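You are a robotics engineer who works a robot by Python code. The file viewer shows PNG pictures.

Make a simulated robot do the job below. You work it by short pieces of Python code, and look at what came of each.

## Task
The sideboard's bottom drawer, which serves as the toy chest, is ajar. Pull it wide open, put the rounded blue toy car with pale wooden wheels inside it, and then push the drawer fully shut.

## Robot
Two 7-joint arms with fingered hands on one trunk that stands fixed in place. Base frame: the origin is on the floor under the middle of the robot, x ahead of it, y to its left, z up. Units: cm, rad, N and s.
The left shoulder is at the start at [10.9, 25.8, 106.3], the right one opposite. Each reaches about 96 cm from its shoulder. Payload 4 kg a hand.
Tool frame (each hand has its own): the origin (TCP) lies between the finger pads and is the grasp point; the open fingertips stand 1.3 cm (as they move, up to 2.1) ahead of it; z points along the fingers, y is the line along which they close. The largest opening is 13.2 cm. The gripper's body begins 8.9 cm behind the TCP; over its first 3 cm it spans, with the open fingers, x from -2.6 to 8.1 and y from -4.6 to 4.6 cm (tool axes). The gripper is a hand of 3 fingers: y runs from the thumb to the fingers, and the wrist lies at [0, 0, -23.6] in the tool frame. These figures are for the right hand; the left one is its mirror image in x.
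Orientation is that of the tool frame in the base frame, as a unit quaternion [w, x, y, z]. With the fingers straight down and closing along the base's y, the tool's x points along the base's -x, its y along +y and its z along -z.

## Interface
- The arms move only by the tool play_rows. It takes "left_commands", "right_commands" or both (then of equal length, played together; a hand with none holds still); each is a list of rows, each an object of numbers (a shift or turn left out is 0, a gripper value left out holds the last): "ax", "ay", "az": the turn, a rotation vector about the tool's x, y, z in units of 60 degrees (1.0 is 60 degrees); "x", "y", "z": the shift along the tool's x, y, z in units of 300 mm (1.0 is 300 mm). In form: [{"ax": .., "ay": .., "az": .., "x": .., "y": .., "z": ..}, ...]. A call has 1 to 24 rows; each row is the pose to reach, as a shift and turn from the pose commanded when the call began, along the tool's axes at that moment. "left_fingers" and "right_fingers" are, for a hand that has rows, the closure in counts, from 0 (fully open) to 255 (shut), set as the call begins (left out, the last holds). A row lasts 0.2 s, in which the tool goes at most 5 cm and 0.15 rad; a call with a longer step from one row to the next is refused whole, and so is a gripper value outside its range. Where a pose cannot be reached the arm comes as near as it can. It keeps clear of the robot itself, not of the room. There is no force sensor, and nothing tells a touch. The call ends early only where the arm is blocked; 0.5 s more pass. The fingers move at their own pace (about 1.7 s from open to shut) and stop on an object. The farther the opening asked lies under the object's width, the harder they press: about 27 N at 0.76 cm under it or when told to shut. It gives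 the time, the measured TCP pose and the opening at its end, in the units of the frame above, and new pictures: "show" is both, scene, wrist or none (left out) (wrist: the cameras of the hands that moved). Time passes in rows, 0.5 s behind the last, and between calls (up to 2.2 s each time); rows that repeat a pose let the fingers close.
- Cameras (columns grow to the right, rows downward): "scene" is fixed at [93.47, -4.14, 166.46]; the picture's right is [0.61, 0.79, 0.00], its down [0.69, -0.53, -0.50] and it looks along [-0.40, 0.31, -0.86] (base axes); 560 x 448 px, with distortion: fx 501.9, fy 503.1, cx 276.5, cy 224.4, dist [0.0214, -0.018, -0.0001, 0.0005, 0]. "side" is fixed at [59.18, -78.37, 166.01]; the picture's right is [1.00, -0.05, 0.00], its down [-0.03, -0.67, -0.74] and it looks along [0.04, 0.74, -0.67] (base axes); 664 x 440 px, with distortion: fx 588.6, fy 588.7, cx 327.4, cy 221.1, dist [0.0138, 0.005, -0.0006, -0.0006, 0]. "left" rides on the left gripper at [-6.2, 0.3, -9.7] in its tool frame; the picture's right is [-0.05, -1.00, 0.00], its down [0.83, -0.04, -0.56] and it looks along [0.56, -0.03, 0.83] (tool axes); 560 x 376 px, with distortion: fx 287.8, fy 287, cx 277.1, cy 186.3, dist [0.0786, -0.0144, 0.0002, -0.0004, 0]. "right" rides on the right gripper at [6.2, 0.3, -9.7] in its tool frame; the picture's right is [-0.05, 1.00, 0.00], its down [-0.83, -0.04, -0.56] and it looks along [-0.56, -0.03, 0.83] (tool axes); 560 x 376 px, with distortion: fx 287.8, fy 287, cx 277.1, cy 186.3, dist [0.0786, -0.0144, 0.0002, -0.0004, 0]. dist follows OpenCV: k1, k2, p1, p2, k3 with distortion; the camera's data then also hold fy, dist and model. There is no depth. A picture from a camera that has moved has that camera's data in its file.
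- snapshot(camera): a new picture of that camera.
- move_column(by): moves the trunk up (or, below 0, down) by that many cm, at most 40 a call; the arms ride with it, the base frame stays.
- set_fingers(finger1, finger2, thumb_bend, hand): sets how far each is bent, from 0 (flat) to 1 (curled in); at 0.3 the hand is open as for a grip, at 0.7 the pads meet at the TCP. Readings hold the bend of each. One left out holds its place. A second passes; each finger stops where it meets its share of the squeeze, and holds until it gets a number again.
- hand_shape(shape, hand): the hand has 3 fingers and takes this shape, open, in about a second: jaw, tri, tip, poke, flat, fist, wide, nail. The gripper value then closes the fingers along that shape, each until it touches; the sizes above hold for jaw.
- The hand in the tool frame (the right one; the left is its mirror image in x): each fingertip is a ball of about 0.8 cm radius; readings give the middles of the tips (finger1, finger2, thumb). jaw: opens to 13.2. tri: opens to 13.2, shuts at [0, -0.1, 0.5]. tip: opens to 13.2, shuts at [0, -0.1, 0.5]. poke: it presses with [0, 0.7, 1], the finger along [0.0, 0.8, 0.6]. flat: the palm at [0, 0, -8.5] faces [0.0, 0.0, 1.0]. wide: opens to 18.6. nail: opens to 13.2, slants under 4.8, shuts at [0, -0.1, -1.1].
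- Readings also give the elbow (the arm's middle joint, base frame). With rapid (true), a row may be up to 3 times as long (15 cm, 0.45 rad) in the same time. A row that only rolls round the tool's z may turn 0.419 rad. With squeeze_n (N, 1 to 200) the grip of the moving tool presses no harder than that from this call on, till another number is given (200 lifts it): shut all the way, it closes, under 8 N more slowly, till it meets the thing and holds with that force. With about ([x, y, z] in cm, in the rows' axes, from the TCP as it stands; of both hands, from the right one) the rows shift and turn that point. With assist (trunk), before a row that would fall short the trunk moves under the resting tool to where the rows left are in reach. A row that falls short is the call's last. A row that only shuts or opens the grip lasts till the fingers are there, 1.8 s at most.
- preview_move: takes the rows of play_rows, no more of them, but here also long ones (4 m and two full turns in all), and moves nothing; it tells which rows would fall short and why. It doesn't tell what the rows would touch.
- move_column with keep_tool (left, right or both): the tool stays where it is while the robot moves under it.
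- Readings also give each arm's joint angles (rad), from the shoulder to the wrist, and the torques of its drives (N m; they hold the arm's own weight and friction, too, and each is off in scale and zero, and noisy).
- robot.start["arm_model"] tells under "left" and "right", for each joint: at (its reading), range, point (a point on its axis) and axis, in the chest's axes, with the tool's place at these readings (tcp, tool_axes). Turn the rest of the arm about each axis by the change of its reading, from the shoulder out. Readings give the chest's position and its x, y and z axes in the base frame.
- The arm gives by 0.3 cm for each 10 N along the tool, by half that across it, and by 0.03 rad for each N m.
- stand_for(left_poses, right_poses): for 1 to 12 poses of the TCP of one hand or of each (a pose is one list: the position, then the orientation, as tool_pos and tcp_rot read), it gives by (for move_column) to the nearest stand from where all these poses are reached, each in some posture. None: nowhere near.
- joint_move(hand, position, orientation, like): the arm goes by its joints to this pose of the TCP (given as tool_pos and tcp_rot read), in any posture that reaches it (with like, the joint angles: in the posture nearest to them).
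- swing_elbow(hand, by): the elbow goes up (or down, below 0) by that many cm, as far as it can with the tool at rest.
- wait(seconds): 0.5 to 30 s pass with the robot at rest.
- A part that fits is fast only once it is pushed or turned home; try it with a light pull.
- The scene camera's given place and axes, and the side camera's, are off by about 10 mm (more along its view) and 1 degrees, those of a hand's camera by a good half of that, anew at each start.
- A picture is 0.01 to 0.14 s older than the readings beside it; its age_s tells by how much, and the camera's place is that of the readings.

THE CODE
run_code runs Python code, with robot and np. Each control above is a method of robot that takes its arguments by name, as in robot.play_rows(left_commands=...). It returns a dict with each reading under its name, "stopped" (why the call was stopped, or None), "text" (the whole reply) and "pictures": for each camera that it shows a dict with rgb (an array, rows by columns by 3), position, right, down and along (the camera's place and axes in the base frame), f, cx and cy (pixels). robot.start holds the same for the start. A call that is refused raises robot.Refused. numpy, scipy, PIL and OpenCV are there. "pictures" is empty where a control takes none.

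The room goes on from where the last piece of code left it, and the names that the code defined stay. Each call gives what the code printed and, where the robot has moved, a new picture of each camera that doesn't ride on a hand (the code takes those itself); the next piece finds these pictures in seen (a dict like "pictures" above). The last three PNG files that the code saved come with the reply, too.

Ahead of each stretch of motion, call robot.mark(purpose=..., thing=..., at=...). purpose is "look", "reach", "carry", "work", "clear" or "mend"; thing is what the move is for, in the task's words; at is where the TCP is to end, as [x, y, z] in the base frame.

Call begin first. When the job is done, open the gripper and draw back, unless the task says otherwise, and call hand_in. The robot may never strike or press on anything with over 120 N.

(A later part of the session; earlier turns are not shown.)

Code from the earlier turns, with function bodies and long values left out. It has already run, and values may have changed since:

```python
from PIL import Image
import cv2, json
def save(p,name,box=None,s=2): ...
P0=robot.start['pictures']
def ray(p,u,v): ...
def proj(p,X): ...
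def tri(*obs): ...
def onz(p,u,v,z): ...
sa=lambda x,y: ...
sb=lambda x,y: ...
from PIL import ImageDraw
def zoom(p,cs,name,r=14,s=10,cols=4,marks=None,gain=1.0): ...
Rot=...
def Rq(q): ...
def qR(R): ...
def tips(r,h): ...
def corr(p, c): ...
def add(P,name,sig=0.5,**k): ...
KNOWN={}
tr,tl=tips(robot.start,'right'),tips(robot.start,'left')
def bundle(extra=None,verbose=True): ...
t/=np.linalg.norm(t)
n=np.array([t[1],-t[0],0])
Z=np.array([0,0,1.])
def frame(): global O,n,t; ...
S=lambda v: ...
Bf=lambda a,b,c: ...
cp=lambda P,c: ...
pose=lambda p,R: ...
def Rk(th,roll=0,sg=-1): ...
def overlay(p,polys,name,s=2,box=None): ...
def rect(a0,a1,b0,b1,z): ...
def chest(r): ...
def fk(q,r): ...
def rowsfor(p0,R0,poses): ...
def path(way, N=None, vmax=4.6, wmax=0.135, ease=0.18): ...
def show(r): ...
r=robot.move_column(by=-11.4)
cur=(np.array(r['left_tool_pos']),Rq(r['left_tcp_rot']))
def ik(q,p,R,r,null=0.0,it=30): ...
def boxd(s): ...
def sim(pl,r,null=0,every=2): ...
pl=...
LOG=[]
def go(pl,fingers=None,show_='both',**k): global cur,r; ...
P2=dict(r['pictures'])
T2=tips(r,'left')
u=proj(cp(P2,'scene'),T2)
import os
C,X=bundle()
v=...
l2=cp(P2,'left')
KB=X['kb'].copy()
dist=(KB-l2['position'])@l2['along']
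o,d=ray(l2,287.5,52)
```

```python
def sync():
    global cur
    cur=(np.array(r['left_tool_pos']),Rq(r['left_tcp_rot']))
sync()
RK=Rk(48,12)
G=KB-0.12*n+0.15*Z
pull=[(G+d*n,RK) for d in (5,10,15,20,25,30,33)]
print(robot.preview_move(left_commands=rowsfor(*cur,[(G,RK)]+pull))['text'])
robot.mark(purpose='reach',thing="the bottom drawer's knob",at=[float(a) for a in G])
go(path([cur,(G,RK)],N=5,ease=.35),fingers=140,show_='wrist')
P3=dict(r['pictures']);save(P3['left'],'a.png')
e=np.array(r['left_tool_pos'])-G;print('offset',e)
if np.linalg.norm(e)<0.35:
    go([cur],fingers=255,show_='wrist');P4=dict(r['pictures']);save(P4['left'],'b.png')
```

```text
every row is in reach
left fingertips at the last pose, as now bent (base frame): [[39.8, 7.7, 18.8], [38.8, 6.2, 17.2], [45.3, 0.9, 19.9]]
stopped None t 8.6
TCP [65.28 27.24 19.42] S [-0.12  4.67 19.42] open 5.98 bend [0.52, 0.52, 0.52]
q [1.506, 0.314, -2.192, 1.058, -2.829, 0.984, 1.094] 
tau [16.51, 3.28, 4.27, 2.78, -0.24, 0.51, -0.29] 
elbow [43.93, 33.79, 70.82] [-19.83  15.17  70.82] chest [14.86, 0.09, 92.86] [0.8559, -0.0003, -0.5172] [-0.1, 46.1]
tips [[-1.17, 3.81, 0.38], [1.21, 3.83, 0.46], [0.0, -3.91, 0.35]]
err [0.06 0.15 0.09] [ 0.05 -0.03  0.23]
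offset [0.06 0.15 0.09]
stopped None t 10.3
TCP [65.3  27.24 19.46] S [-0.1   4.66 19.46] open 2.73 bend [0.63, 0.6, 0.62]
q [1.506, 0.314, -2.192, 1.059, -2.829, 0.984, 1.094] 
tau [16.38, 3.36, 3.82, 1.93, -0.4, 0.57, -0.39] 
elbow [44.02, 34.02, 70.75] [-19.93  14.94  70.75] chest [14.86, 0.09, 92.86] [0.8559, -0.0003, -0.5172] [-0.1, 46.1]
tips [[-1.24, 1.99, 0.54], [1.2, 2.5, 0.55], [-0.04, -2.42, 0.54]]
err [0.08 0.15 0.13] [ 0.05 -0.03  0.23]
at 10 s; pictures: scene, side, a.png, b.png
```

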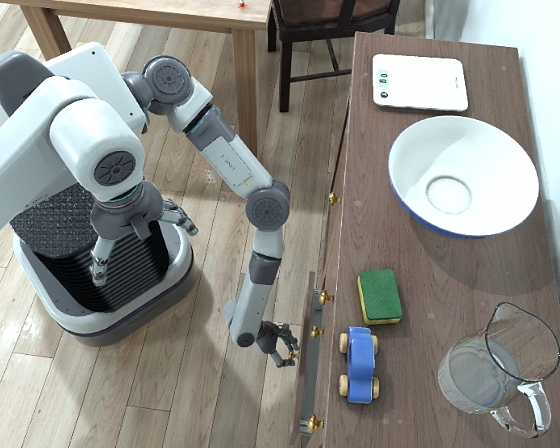

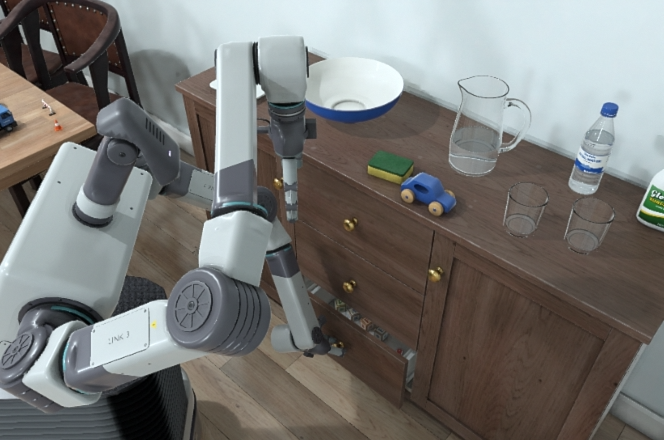

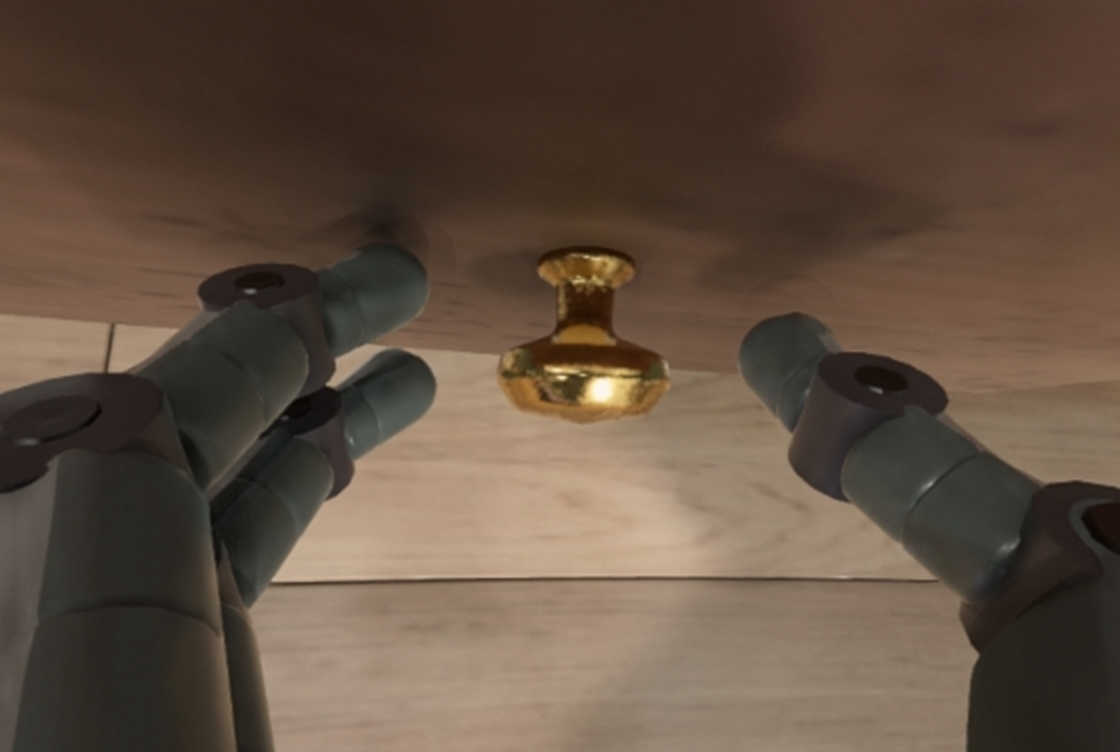

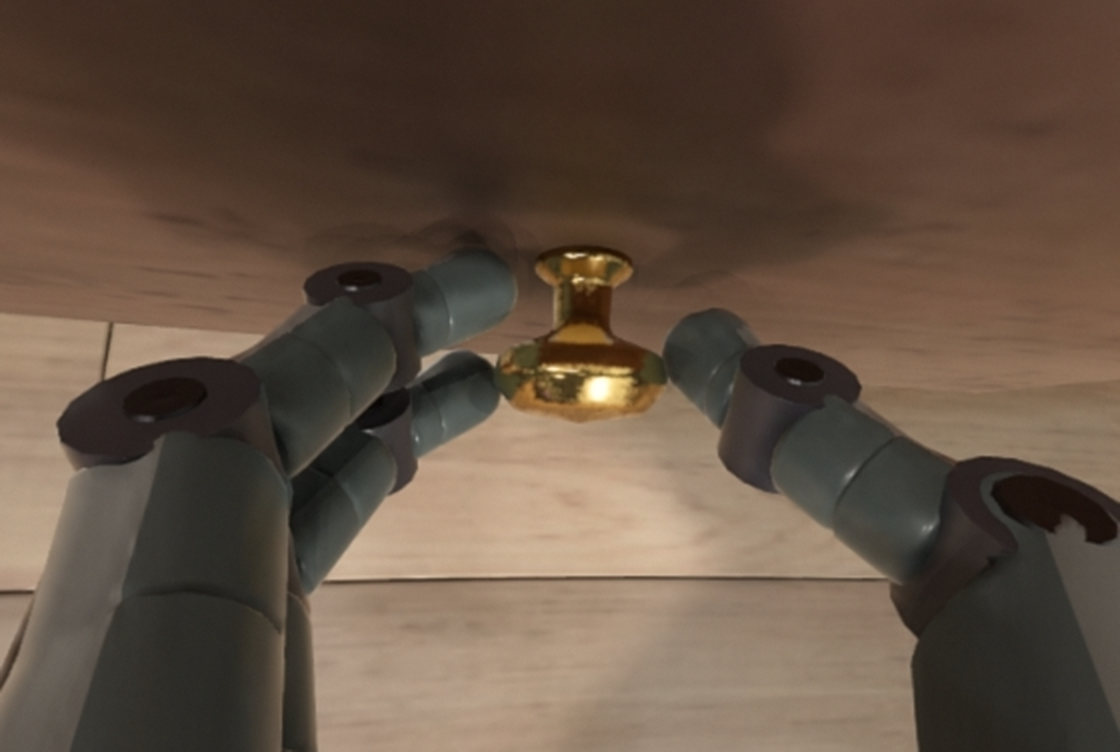

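```python
def wrench(r):
    P,A,tp,Rt=fk(r['left_joint angles'],r);J=np.r_[np.cross(A,tp-P).T/100,A.T];return J
def knobpix(p):
    im=p['rgb'].astype(int);m=(im[...,0]-im[...,2]>45)&(im[...,0]>1.8*im[...,2]);m[:110]=0;m[230:]=0;m[:,:235]=0;m[:,345:]=0
    ys,xs=np.nonzero(m);return (round(xs.mean(),1),round(ys.mean(),1),len(xs)) if len(xs) else None
print(knobpix(P4['left']))
G0=cur[0].copy()
robot.mark(purpose='work',thing='pull the bottom drawer wide open',at=[float(a) for a in G0+25*n])
go(path([cur,(G0+18*n,RK)],N=13,ease=.3),show_='wrist');P5=dict(r['pictures']);print(knobpix(P5['left']))
save(P5['left'],'a.png')
P5['scene']=robot.snapshot(camera='scene')['pictures']['scene'];P5['side']=robot.snapshot(camera='side')['pictures']['side']
save(P5['scene'],'b.png',(200,240,380,448),5,);save(P5['side'],'c.png',(230,250,450,440),5)
```

```text
(np.float64(291.5), np.float64(174.1), 3392)
stopped None t 13.3
TCP [53.07 15.   19.5 ] S [-0.07 21.96 19.5 ] open 2.2 bend [0.67, 0.62, 0.62]
q [1.396, 0.145, -2.197, 1.222, -2.868, 1.333, 1.229] 
tau [6.95, -8.51, 6.11, 10.77, 1.35, -2.02, -0.09] 
elbow [42.45, 28.51, 67.29] [-17.14  19.94  67.29] chest [14.81, 0.06, 92.86] [0.8562, 0.0, -0.5167] [-0.1, 46.1]
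tips [[-1.17, 1.32, 0.65], [1.13, 2.22, 0.53], [0.04, -2.18, 0.31]]
err [0.59 0.62 0.17] [ 0.73 -0.4  -0.01]
(np.float64(296.0), np.float64(169.7), 2599)
at 13 s; pictures: scene, side, a.png, b.png, c.png
```

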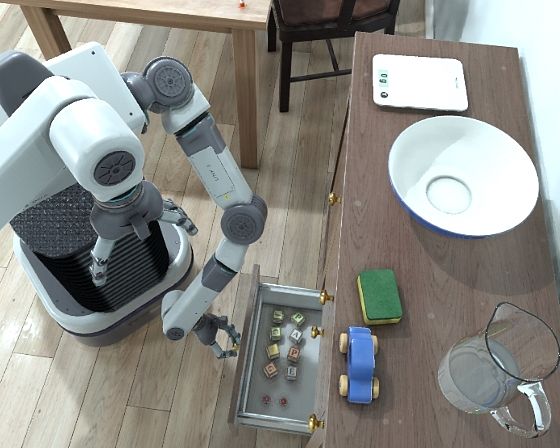

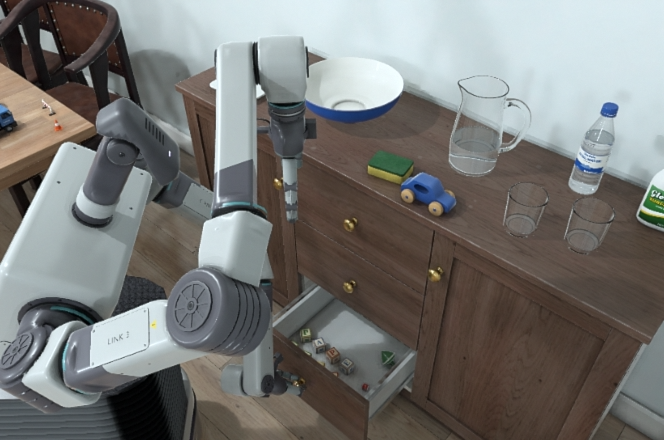

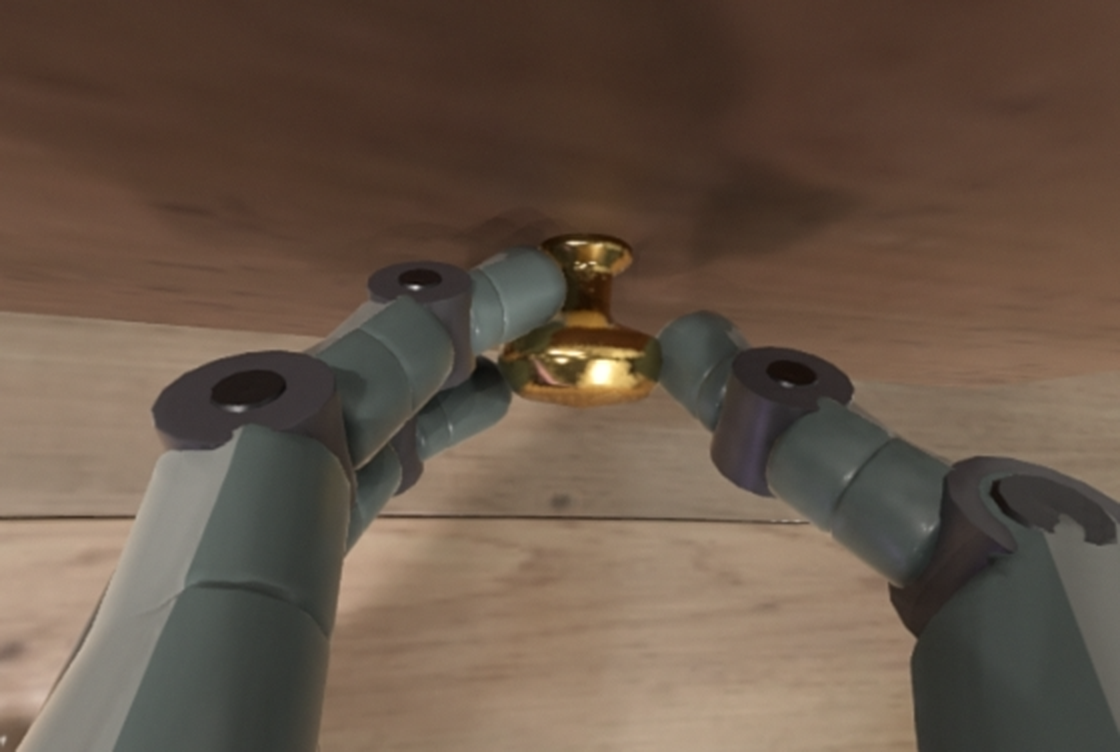

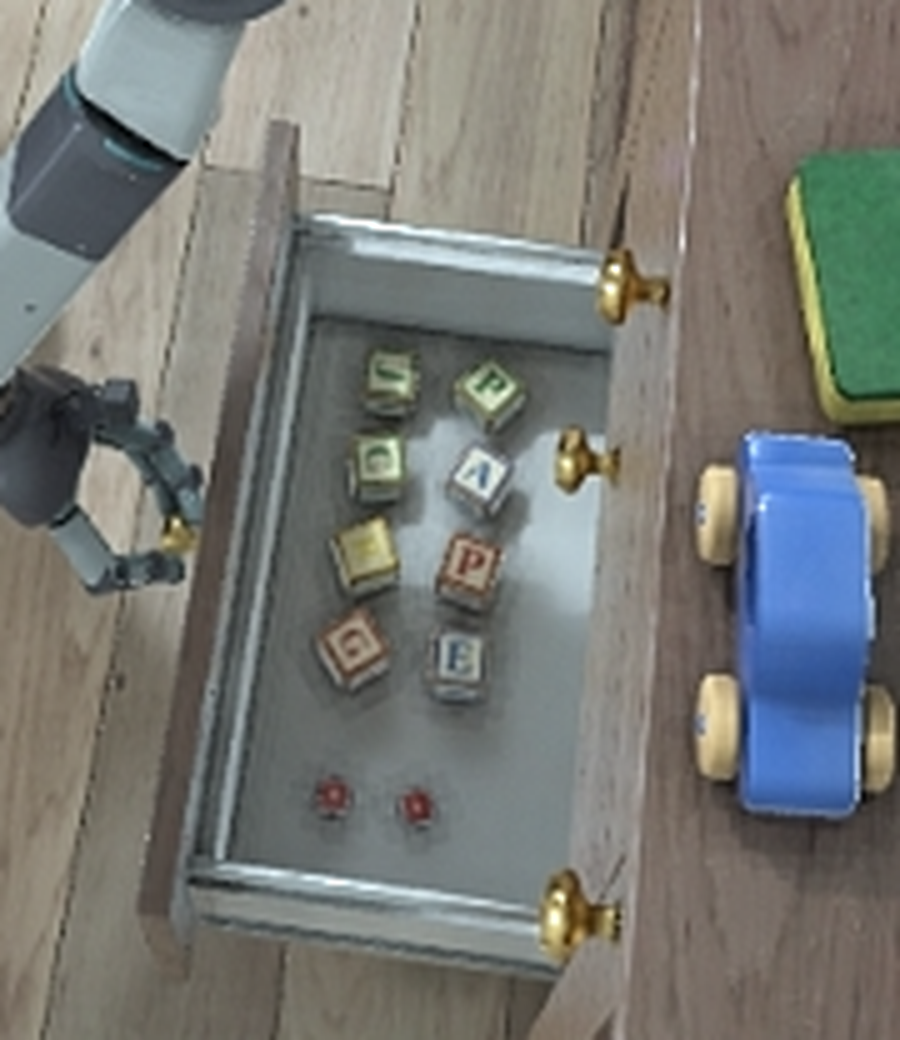

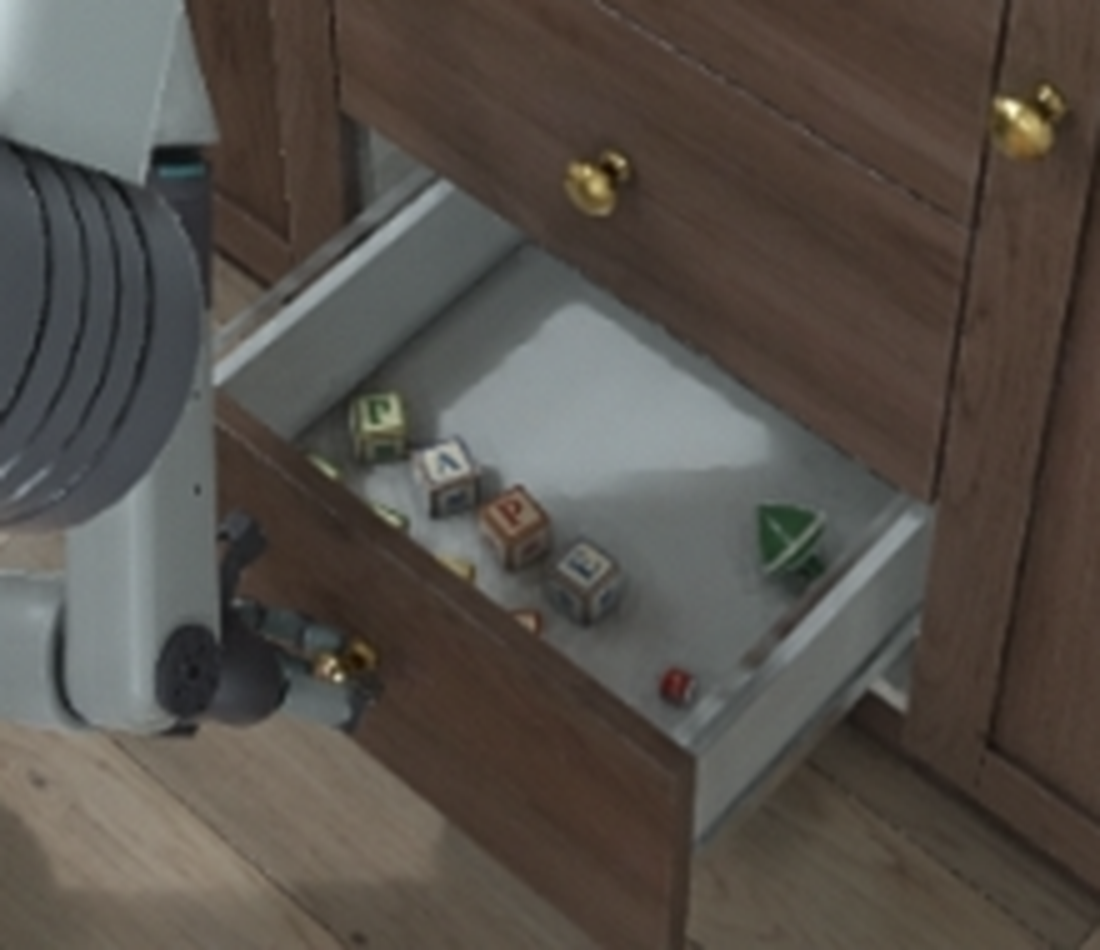

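```python
r5=r
go(path([cur,(G0+19*n,RK)],N=2,ease=.0),show_='wrist');P6=dict(r['pictures']);print(knobpix(P6['left']))
print('moved',(np.array(r['left_tool_pos'])-r5['left_tool_pos'])@n)
save(P6['left'],'a.png')
P6['scene']=robot.snapshot(camera='scene')['pictures']['scene'];P6['side']=robot.snapshot(camera='side')['pictures']['side']
def shift(a,b,box):
    x0,y0,x1,y1=box;f=lambda p:cv2.cvtColor(p['rgb'],cv2.COLOR_RGB2GRAY).astype(np.float32)[y0:y1,x0:x1]
    W=np.eye(2,3,dtype=np.float32);cv2.findTransformECC(f(a),f(b),W,cv2.MOTION_TRANSLATION,(3,100,1e-5),None,3);return W[:,2]
print('blocks shift px',shift(P5['scene'],P6['scene'],(262,305,305,385)),'px per cm',proj(cp(P6,'scene'),Bf(0,11,12))-proj(cp(P6,'scene'),Bf(0,10,12)))
```

```text
stopped None t 14.1
TCP [52.36 14.33 19.61] S [-0.1  22.94 19.61] open 2.23 bend [0.67, 0.62, 0.62]
q [1.386, 0.133, -2.196, 1.218, -2.868, 1.347, 1.23] 
tau [6.41, -9.48, 6.18, 10.23, 1.16, -2.56, -0.04] 
elbow [41.75, 27.73, 67.28] [-17.08  20.99  67.28] chest [14.67, 0.01, 92.95] [0.8564, 0.0001, -0.5163] [-0.1, 46.1]
tips [[-1.17, 1.32, 0.65], [1.13, 2.22, 0.53], [0.04, -2.18, 0.31]]
err [0.59 0.65 0.28] [ 0.73 -0.4  -0.01]
(np.float64(295.6), np.float64(171.0), 2570)
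moved 0.9758437374178992
blocks shift px [-2.95 -0.42] px per cm [[-3.18 -0.43]]
at 14 s; pictures: scene, side, a.png
```

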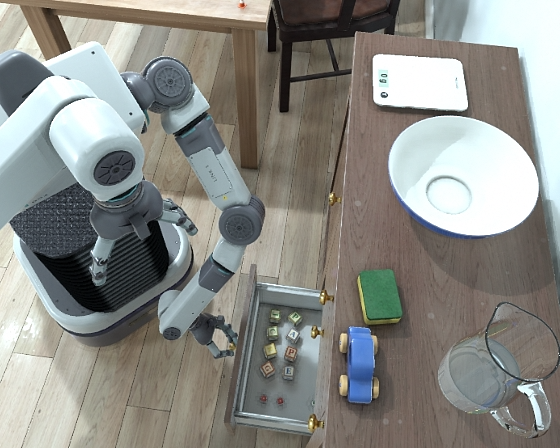

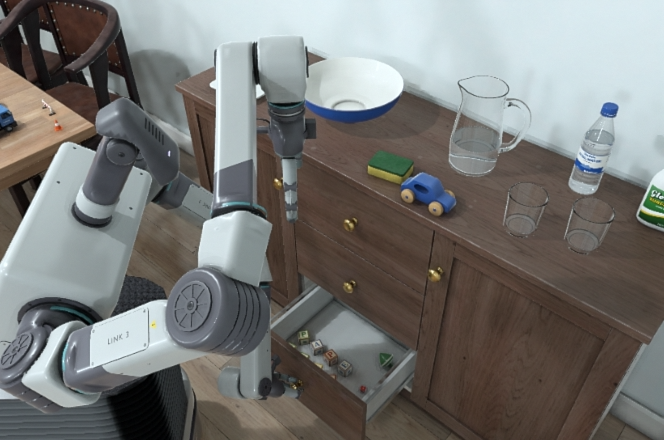

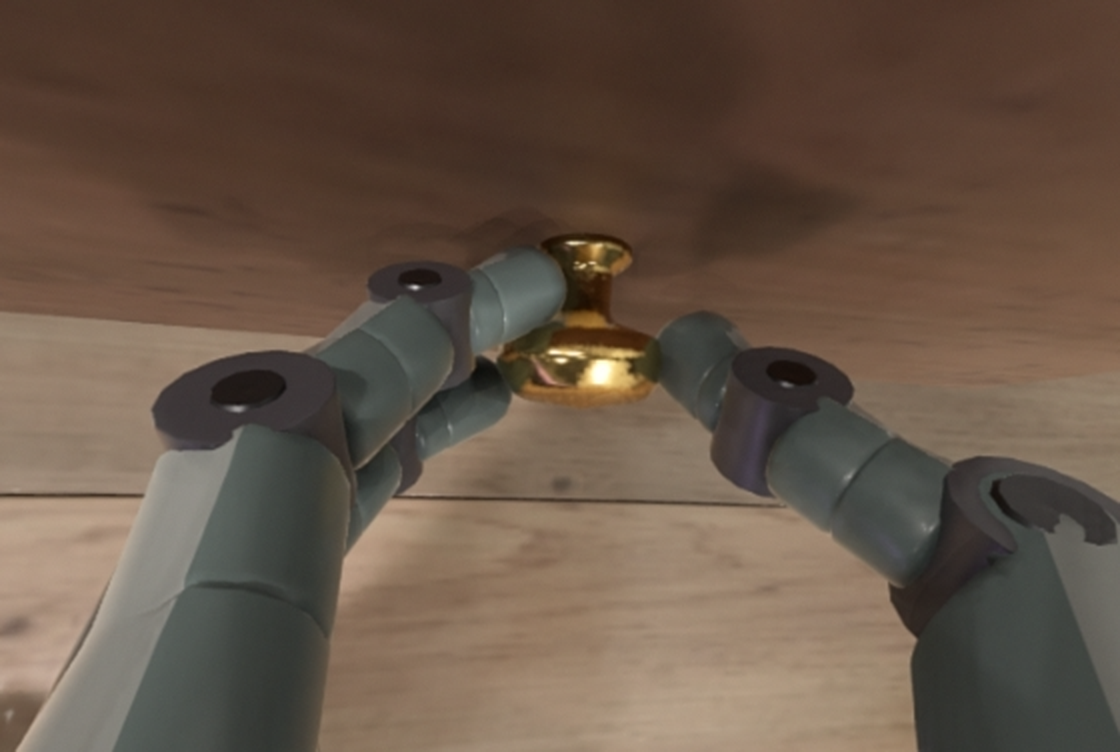

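```python
dd=19.0;lag0=(cur[0]-np.array(r['left_tool_pos']))@n;k0=knobpix(P6['left']);prev=P6['scene']
robot.mark(purpose='work',thing='pull the bottom drawer wide open',at=[float(a) for a in G0+28*n])
while dd<29.4:
    dd+=1.5
    a=dict(left_commands=rowsfor(*cur,[(G0+(dd-.75)*n,RK),(G0+dd*n,RK)]),show='both')
    r=robot.play_rows(**a);LOG.append(r);cur=(G0+dd*n,RK)
    lag=(cur[0]-np.array(r['left_tool_pos']))@n;kp=knobpix(r['pictures']['left'])
    print(dd,'S',S(np.array(r['left_tool_pos'])),'lag %.2f'%lag,kp,r['left_opening'],r['left_joint torques'],r['stopped'])
    if r['stopped'] or lag-lag0>0.22 or kp is None or abs(kp[1]-k0[1])>5 or abs(r['left_opening']-2.23)>.35: break
show(r)
P7=dict(r['pictures']);P7['side']=robot.snapshot(camera='side')['pictures']['side']
save(P7['left'],'a.png');save(P7['scene'],'b.png',(180,240,380,448),5,);save(P7['side'],'c.png',(220,250,450,440),5)
```

```text
20.5 S [-0.09 24.64 19.49] lag 0.68 (np.float64(295.8), np.float64(166.5), 2962) 2.23 [6.29, -9.12, 6.19, 10.14, 1.09, -2.56, -0.07] None
22.0 S [-0.15 26.01 19.5 ] lag 0.80 (np.float64(295.6), np.float64(170.2), 2684) 2.23 [5.83, -9.94, 6.06, 9.61, 1.02, -2.55, -0.08] None
23.5 S [-0.03 27.59 19.52] lag 0.73 (np.float64(295.9), np.float64(173.4), 2231) 2.24 [5.92, -10.3, 5.8, 10.71, 0.98, -2.3, 0.0] None
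25.0 S [-0.13 28.93 19.59] lag 0.89 (np.float64(295.4), np.float64(171.3), 2593) 2.24 [6.78, -10.96, 6.39, 10.44, 0.54, -2.26, -0.07] None
26.5 S [-0.2  30.48 19.56] lag 0.83 (np.float64(295.0), np.float64(170.5), 2764) 2.22 [6.24, -9.58, 5.59, 9.69, 0.95, -2.58, 0.04] None
28.0 S [-0.04 30.85 19.54] lag 1.97 (np.float64(295.7), np.float64(171.9), 2363) 2.22 [-1.44, -21.35, 8.71, 17.25, 2.24, -5.8, 0.05] None
stopped None t 18.3
TCP [46.8   8.7  19.54] S [-0.04 30.85 19.54] open 2.22 bend [0.67, 0.61, 0.62]
q [1.33, -0.03, -2.258, 1.168, -2.812, 1.456, 1.304] 
tau [-1.44, -21.35, 8.71, 17.25, 2.24, -5.8, 0.05] 
elbow [40.26, 22.16, 65.61] [-14.19  25.98  65.61] chest [14.71, 0.05, 92.9] [0.856, 0.0006, -0.517] [-0.1, 46.1]
tips [[-1.17, 1.31, 0.71], [1.22, 2.27, 0.4], [-0.04, -2.09, 0.33]]
at 18 s; pictures: scene, side, a.png, b.png, c.png
```

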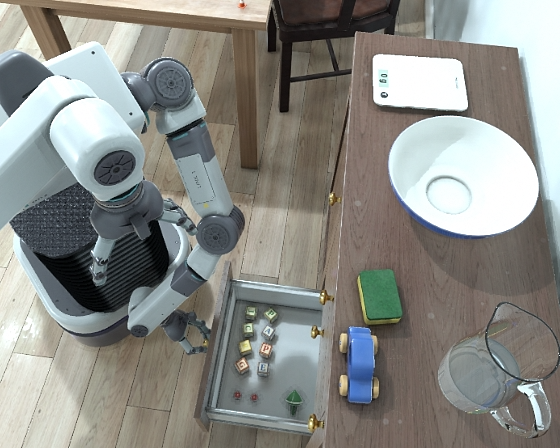

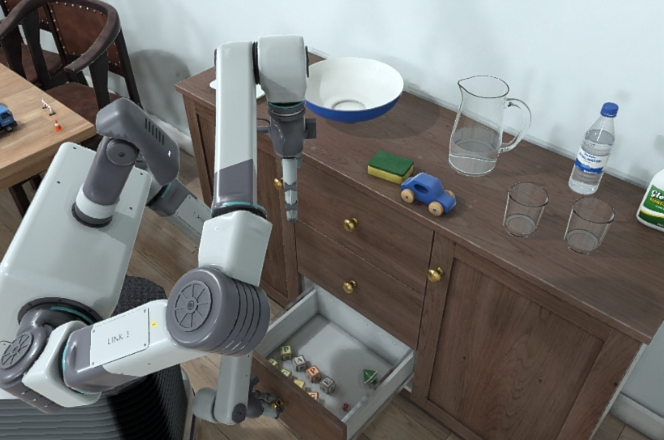

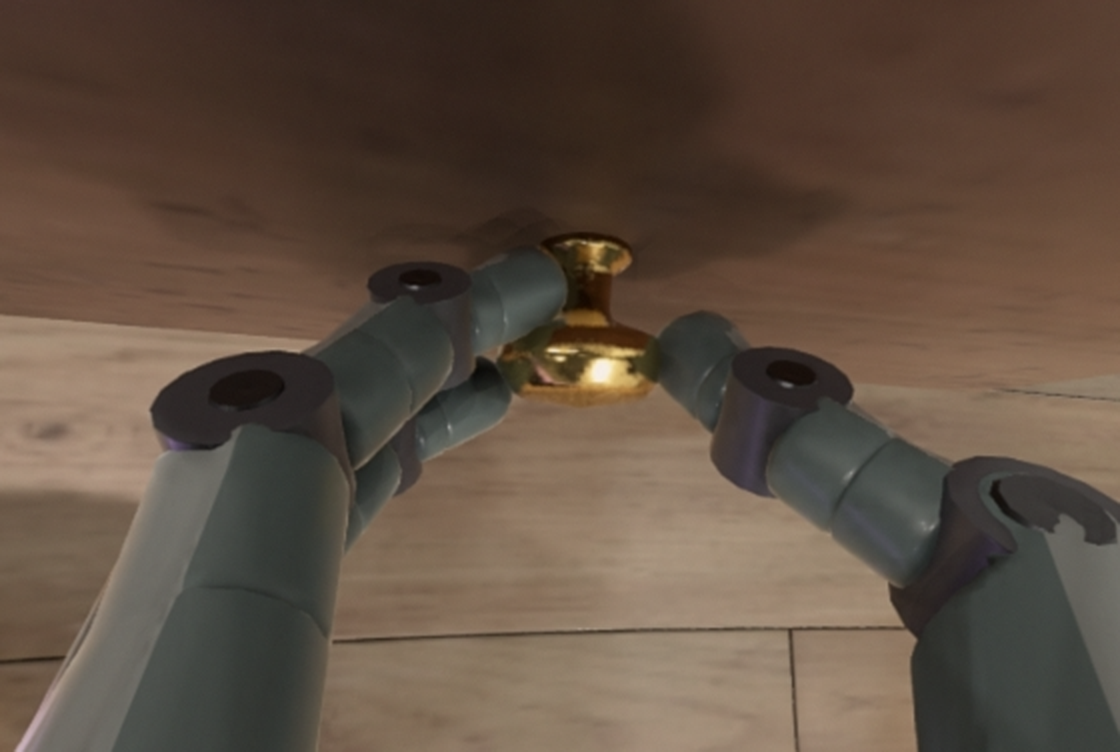

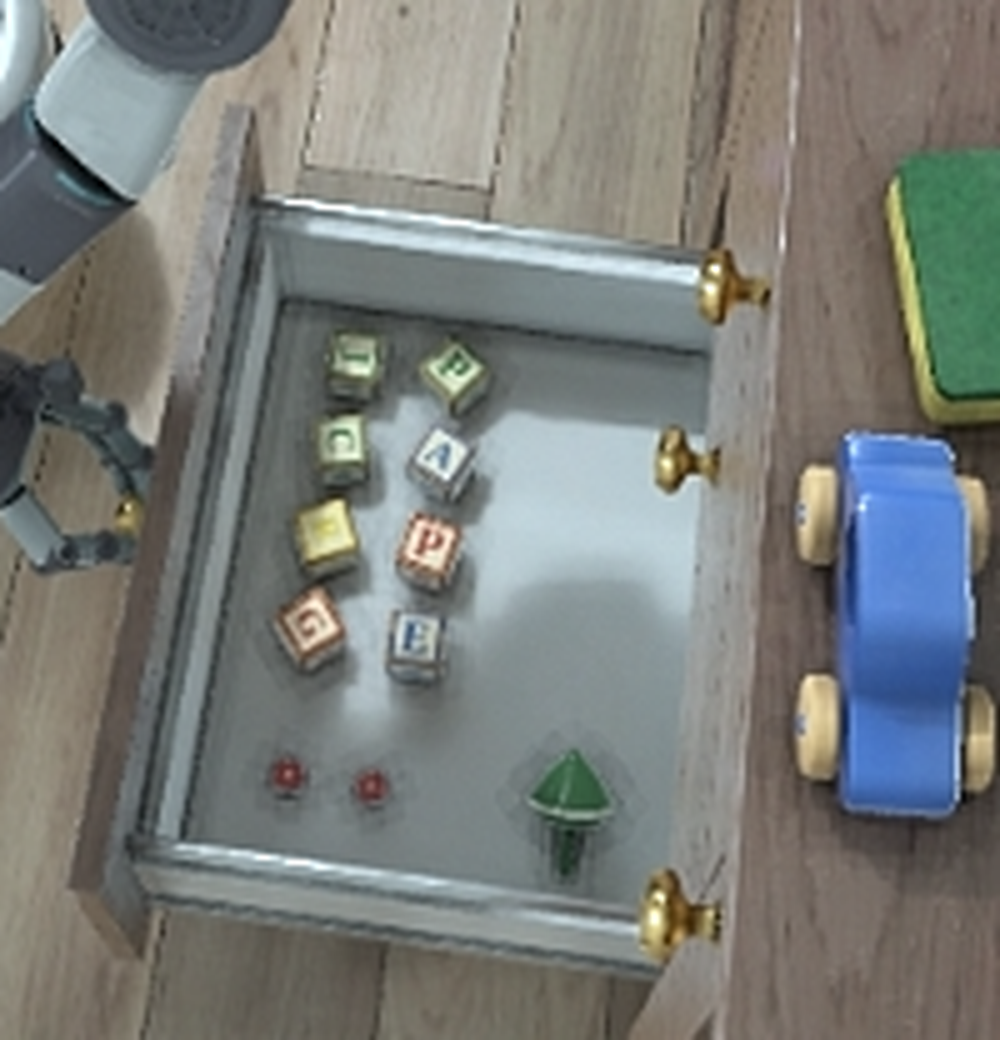

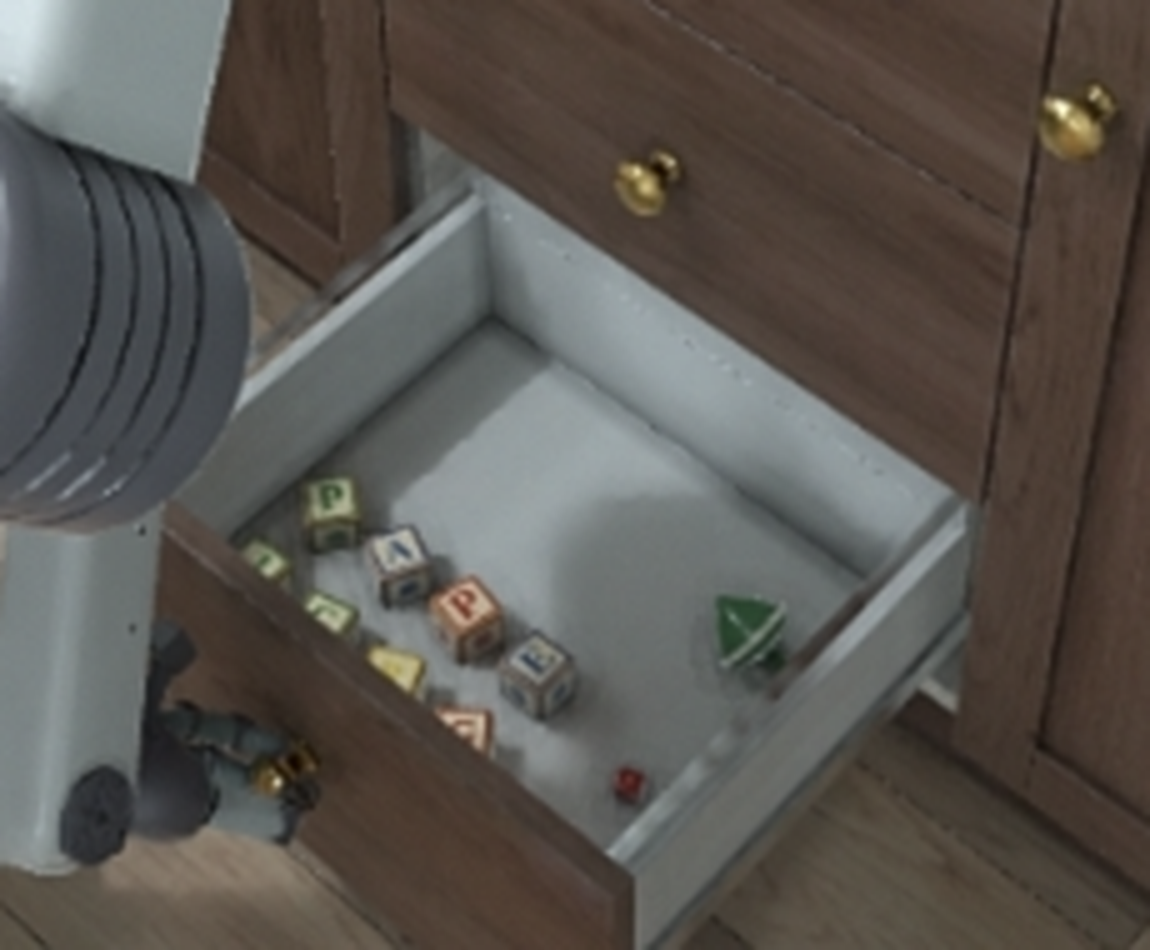

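```python
s7,d7=cp(P7,'scene'),cp(P7,'side')
fa=lambda x,y:(s7,180+x/5-.5,240+y/5-.5);fb=lambda x,y:(d7,220+x/5-.5,250+y/5-.5)
for nm,a,b in [('P',(455,372),(331,497)),('A',(440,454),(397,549)),('Pr',(429,541),(466,601)),('E',(416,636),(539,655)),('die',(371,786),(628,783)),('top tip',(573,749),(718,598))]:
    p,e=tri(fa(*a),fb(*b));print(nm,S(p),e)
# far wall / floor edge: intersect the two planes
def plane(c1,c2):
    o,d1=ray(*c1);_,d2=ray(*c2);m=np.cross(d1,d2);return o,m/np.linalg.norm(m)
def edge(pa,pb,along):
    A=np.array([pa[1],pb[1],along]);b=np.array([pa[1]@pa[0],pb[1]@pb[0],along@Bf(0,10,0)]);return S(np.linalg.solve(A,b))
print('floor edge far',edge(plane(fa(285,299),fa(700,352)),plane(fb(232,537),fb(491,317)),n))
print('wall top far',edge(plane(fa(275,232),fa(690,278)),plane(fb(250,398),fb(478,203)),n))
for z in (9.5,10,10.5,11): print(z,S(onz(*fb(491,317),z)),S(onz(*fb(860,580),z)),S(onz(*fa(285,299),z)),S(onz(*fa(187,835),z)))
save(P0['scene'],'a.png',(325,315,395,415),10);save(P0['side'],'b.png',(385,155,470,225),12);save(P0['right'],'c.png',(350,175,450,260),10)
```

```text
P [-13.86  12.85  14.17] [0.19, 0.19]
A [-8.12 13.   14.4 ] [0.04, 0.04]
Pr [-2.48 12.89 14.38] [0.02, 0.02]
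E [ 3.46 12.85 14.65] [0.01, 0.01]
die [11.86 14.38 11.82] [0.04, 0.04]
top tip [ 8.75  2.64 14.43] [0.03, 0.03]
floor edge far [-18.6   10.    10.44]
wall top far [-18.74  10.    21.85]
9.5 [-19.02  -6.93   9.5 ] [12.54 -6.94  9.5 ] [-18.92  25.01   9.5 ] [15.71 25.04  9.5 ]
10 [-18.74  -6.64  10.  ] [12.72 -6.65 10.  ] [-18.72  24.95  10.  ] [15.79 24.98 10.  ]
10.5 [-18.45  -6.35  10.5 ] [12.91 -6.36 10.5 ] [-18.53  24.89  10.5 ] [15.88 24.92 10.5 ]
11 [-18.16  -6.06  11.  ] [13.1  -6.07 11.  ] [-18.33  24.83  11.  ] [15.97 24.86 11.  ]
at 18 s; pictures: a.png, b.png, c.png
```

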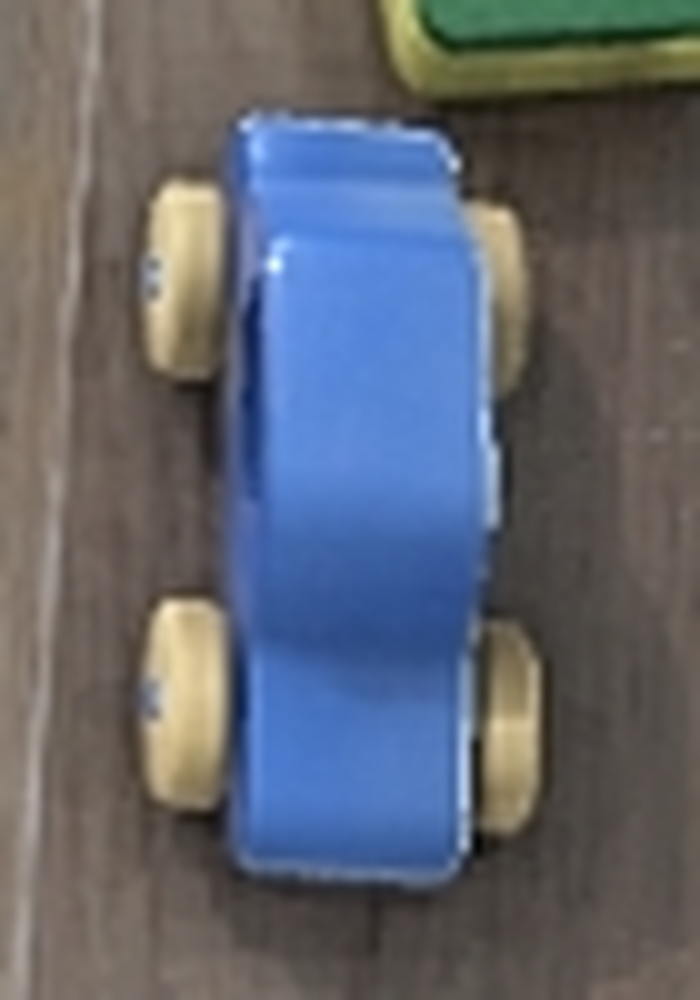

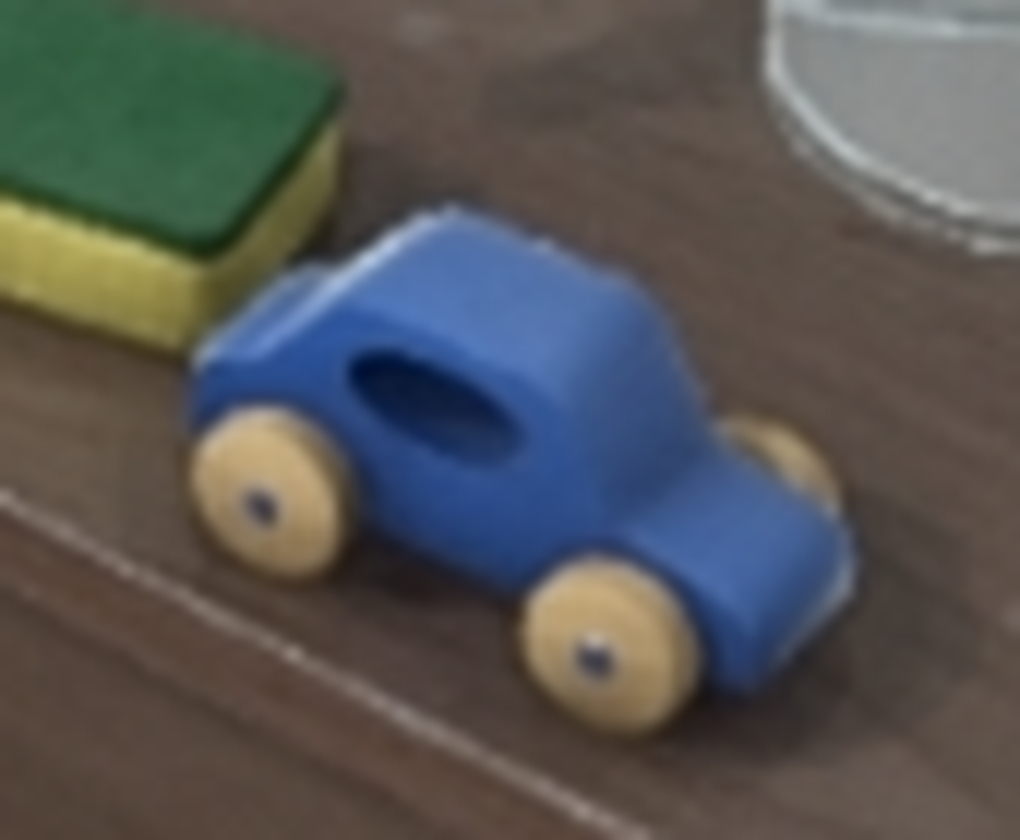

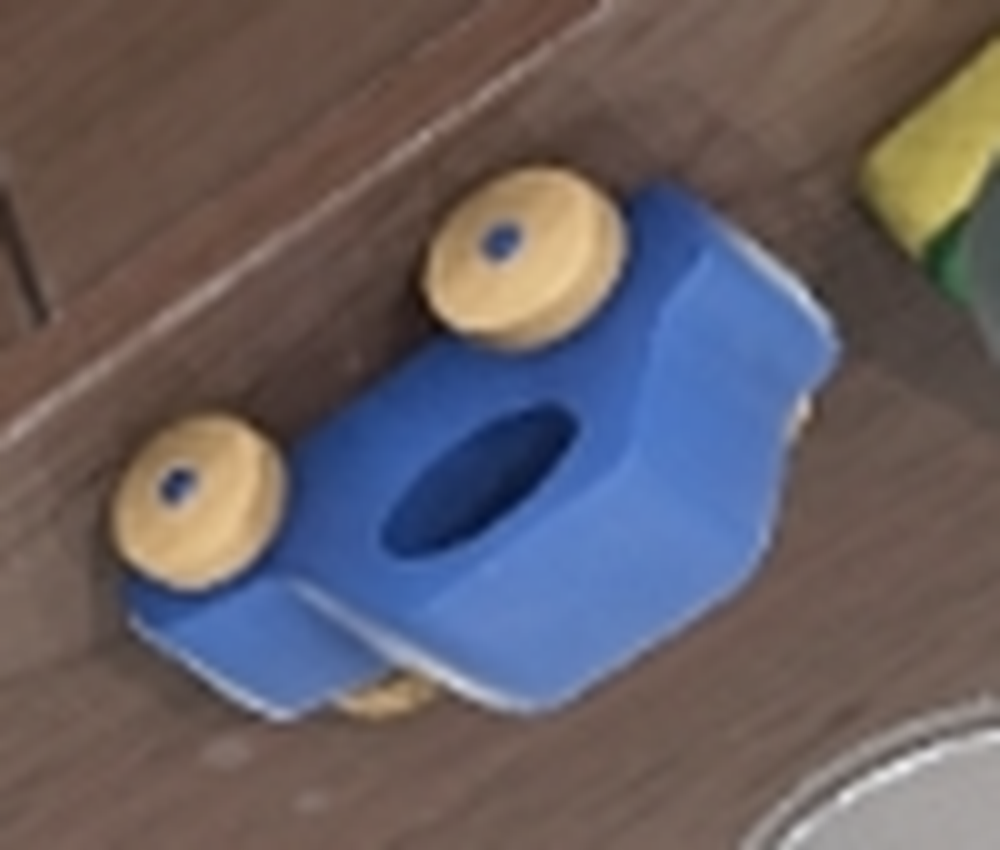

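```python
sc,sd_,rc=[cp(P0,c) for c in('scene','side','right')]
cax=X['w2']-X['w1'];cax[2]=0;WB=np.linalg.norm(cax);cax/=WB;cm=np.array([cax[1],-cax[0],0]);H0=(X['w1']+X['w2'])/2*[1,1,0]
print('wheelbase',WB,cax,cm,np.degrees(np.arctan2(cax@n,cax@t)))
CF=lambda p:np.array([(p-H0)@cax,(p-H0)@cm,p[2]])
for nm,(x,y),z in [('rear wheel in',(222,280),82.5),('body near rear',(228,200),84),('body far rear',(462,170),84.3),('body near front',(232,850),83.5),('body far front',(470,850),83.5),('far hub f',(545,730),82.5),('far hub r',(528,300),82.5),('roof near',(263,400),86.8),('roof far',(494,400),86.8),('rear',(340,112),84),('front',(350,885),83)]:
    print(nm,CF(onz(sc,325+x/10-.5,315+y/10-.5,z)))
def onplane(p,u,v,P,N):
    o,d=ray(p,u,v);return o+d*((P-o)@N)/(d@N)
off=-1.4
print('side cam')
for x,y in [(190,410),(200,368),(268,357),(345,300),(520,375),(560,410),(605,520),(730,600),(758,650),(735,690),(510,590),(348,372),(400,350),(528,440),(490,465),(440,408),(600,555),(620,735)]:
    print((x,y),CF(onplane(sd_,385+x/12-.5,155+y/12-.5,H0+off*cm,cm)))
print('right cam')
for x,y in [(660,185),(705,255),(660,315),(628,460),(420,612),(290,580),(130,615),(580,420),(385,545),(480,480)]:
    print((x,y),CF(onplane(rc,350+x/10-.5,175+y/10-.5,H0+off*cm,cm)))
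print('window',CF(tri((sd_,385+438/12-.5,155+406/12-.5),(rc,350+481/10-.5,175+480/10-.5))[0]))
print('pitcher base',S(onz(sd_,473,160,81)),'glass',S(onz(sd_,520,225,81)),'sponge',[S(onz(sc,u,v,83)) for u,v in [(360,271),(392,269),(402,316),(367,319)]])
print('pitcher spout',S(tri((sc,503,302),(sd_,458.5,80))[0]))
```

```text
wheelbase 7.232430162029389 [ 0.75 -0.66  0.  ] [-0.66 -0.75  0.  ] -3.5015139945535787
rear wheel in [-3.46 -1.13 82.5 ]
body near rear [-4.4  -1.02 84.  ]
body far rear [-5.14 -5.03 84.3 ]
body near front [ 6.28 -1.11 83.5 ]
body far front [ 5.99 -4.99 83.5 ]
far hub f [ 3.76 -6.48 82.5 ]
far hub r [-3.51 -6.45 82.5 ]
roof near [-0.14 -1.18 86.8 ]
roof far [-0.43 -4.96 86.8 ]
rear [-6.12 -2.98 84.  ]
front [ 6.58 -3.11 83.  ]
side cam
(190, 410) [-6.19 -1.4  81.94]
(200, 368) [-6.06 -1.4  83.02]
(268, 357) [-4.62 -1.4  83.99]
(345, 300) [-3.13 -1.4  86.05]
(520, 375) [ 0.62 -1.4  86.11]
(560, 410) [ 1.51 -1.4  85.73]
(605, 520) [ 2.7  -1.4  83.75]
(730, 600) [ 5.38 -1.4  83.23]
(758, 650) [ 6.08 -1.4  82.4 ]
(735, 690) [ 5.76 -1.4  81.26]
(510, 590) [ 0.98 -1.4  81.18]
(348, 372) [-2.9  -1.4  84.47]
(400, 350) [-1.88 -1.4  85.48]
(528, 440) [ 0.95 -1.4  84.75]
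(490, 465) [ 0.24 -1.4  83.81]
(440, 408) [-0.92 -1.4  84.59]
(600, 555) [ 2.7  -1.4  82.91]
(620, 735) [ 3.62 -1.4  79.01]
right cam
(660, 185) [-5.95 -1.4  81.5 ]
(705, 255) [-5.9  -1.4  83.44]
(660, 315) [-4.79 -1.4  83.95]
(628, 460) [-3.14 -1.4  86.13]
(420, 612) [ 1.06 -1.4  86.26]
(290, 580) [ 2.95 -1.4  83.93]
(130, 615) [ 6.14 -1.4  82.26]
(580, 420) [-2.81 -1.4  84.83]
(385, 545) [ 1.1  -1.4  84.58]
(480, 480) [-0.88 -1.4  84.63]
window [-0.92 -1.33 84.7 ]
pitcher base [ 17.92 -25.49  81.  ] glass [ 38.04 -11.83  81.  ] sponge [array([ 0.95, -5.45, 83.  ]), array([ -0.3, -11.4,  83. ]), array([  8.74, -13.29,  83.  ]), array([10.17, -7.1 , 83.  ])]
pitcher spout [ 11.97 -23.29 101.37]
at 18 s; pictures: none, as the robot has not moved
```

```python
def spheres(q,r):
    P,A,tp,Rt=fk(q,r);out=[]
    for a in np.linspace(0,1,5): out.append((P[1]+(P[3]-P[1])*a,6.0,'up'))
    for s in(-2,2): out.append((P[3]+s*A[3],6.5,'elbow'))
    for a in np.linspace(0,1,3): out.append((P[3]+(P[4]-P[3])*a,5.5,'fore'))
    for a in np.linspace(0,1,6): out.append((P[4]+(P[5]-P[4])*a+FS*A[5]*(2.5+4*min(1,a*2)),4.0,'fork'))
    for a in np.linspace(0,10,4): out.append((P[5]+Rt[:,2]*a,4.8,'wrist'))
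    out.append((tp+Rt@[-6.3,0.3,-10.4],2.2,'cam'));out.append((tp+Rt@[0,0,-10.5],4.3,'palm'))
    return out
def ovs(p,sp,name,s=2):
    im=Image.fromarray(p['rgb']).resize((p['rgb'].shape[1]*s,p['rgb'].shape[0]*s),Image.LANCZOS);d=ImageDraw.Draw(im)
    for c,rad,nm in sp:
        uv=(proj(p,c)[0]+.5)*s;rr=rad*p['f']/((c-p['position'])@p['along'])*s
        d.ellipse([*(uv-rr),*(uv+rr)],outline={'fork':'red','cam':'yellow'}.get(nm,'cyan'))
    im.save(name)
P,A,tp,Rt=fk(r['left_joint angles'],r);print('j6 axis',A[5]@t,A[5]@n,A[5][2],tp-r['left_tool_pos'])
FS=1 if A[5]@t>0 else -1;print(FS)
ovs(cp(P7,'scene'),spheres(r['left_joint angles'],r),'a.png');ovs(cp(P7,'side'),spheres(r['left_joint angles'],r),'b.png')
def Rcar(psi,tilt,lat=0):
    f=np.cos(np.radians(psi))*t-np.sin(np.radians(psi))*n; m=np.array([f[1],-f[0],0])
    z=np.sin(np.radians(tilt))*f-np.cos(np.radians(tilt))*Z;y=-m;R=np.stack([np.cross(y,z),y,z],1)
    return Rot.from_rotvec(f*np.radians(lat)).as_matrix()@R
print(S(Bf(0,0,0)-23.6*Rcar(0,0,8)[:,2]))
```

```text
j6 axis 0.9068807847564857 -0.1854898501219196 0.3785363788321162 [-0.17 -0.09  0.56]
1
[ 0.    3.28 23.37]
at 18 s; pictures: a.png, b.png
```

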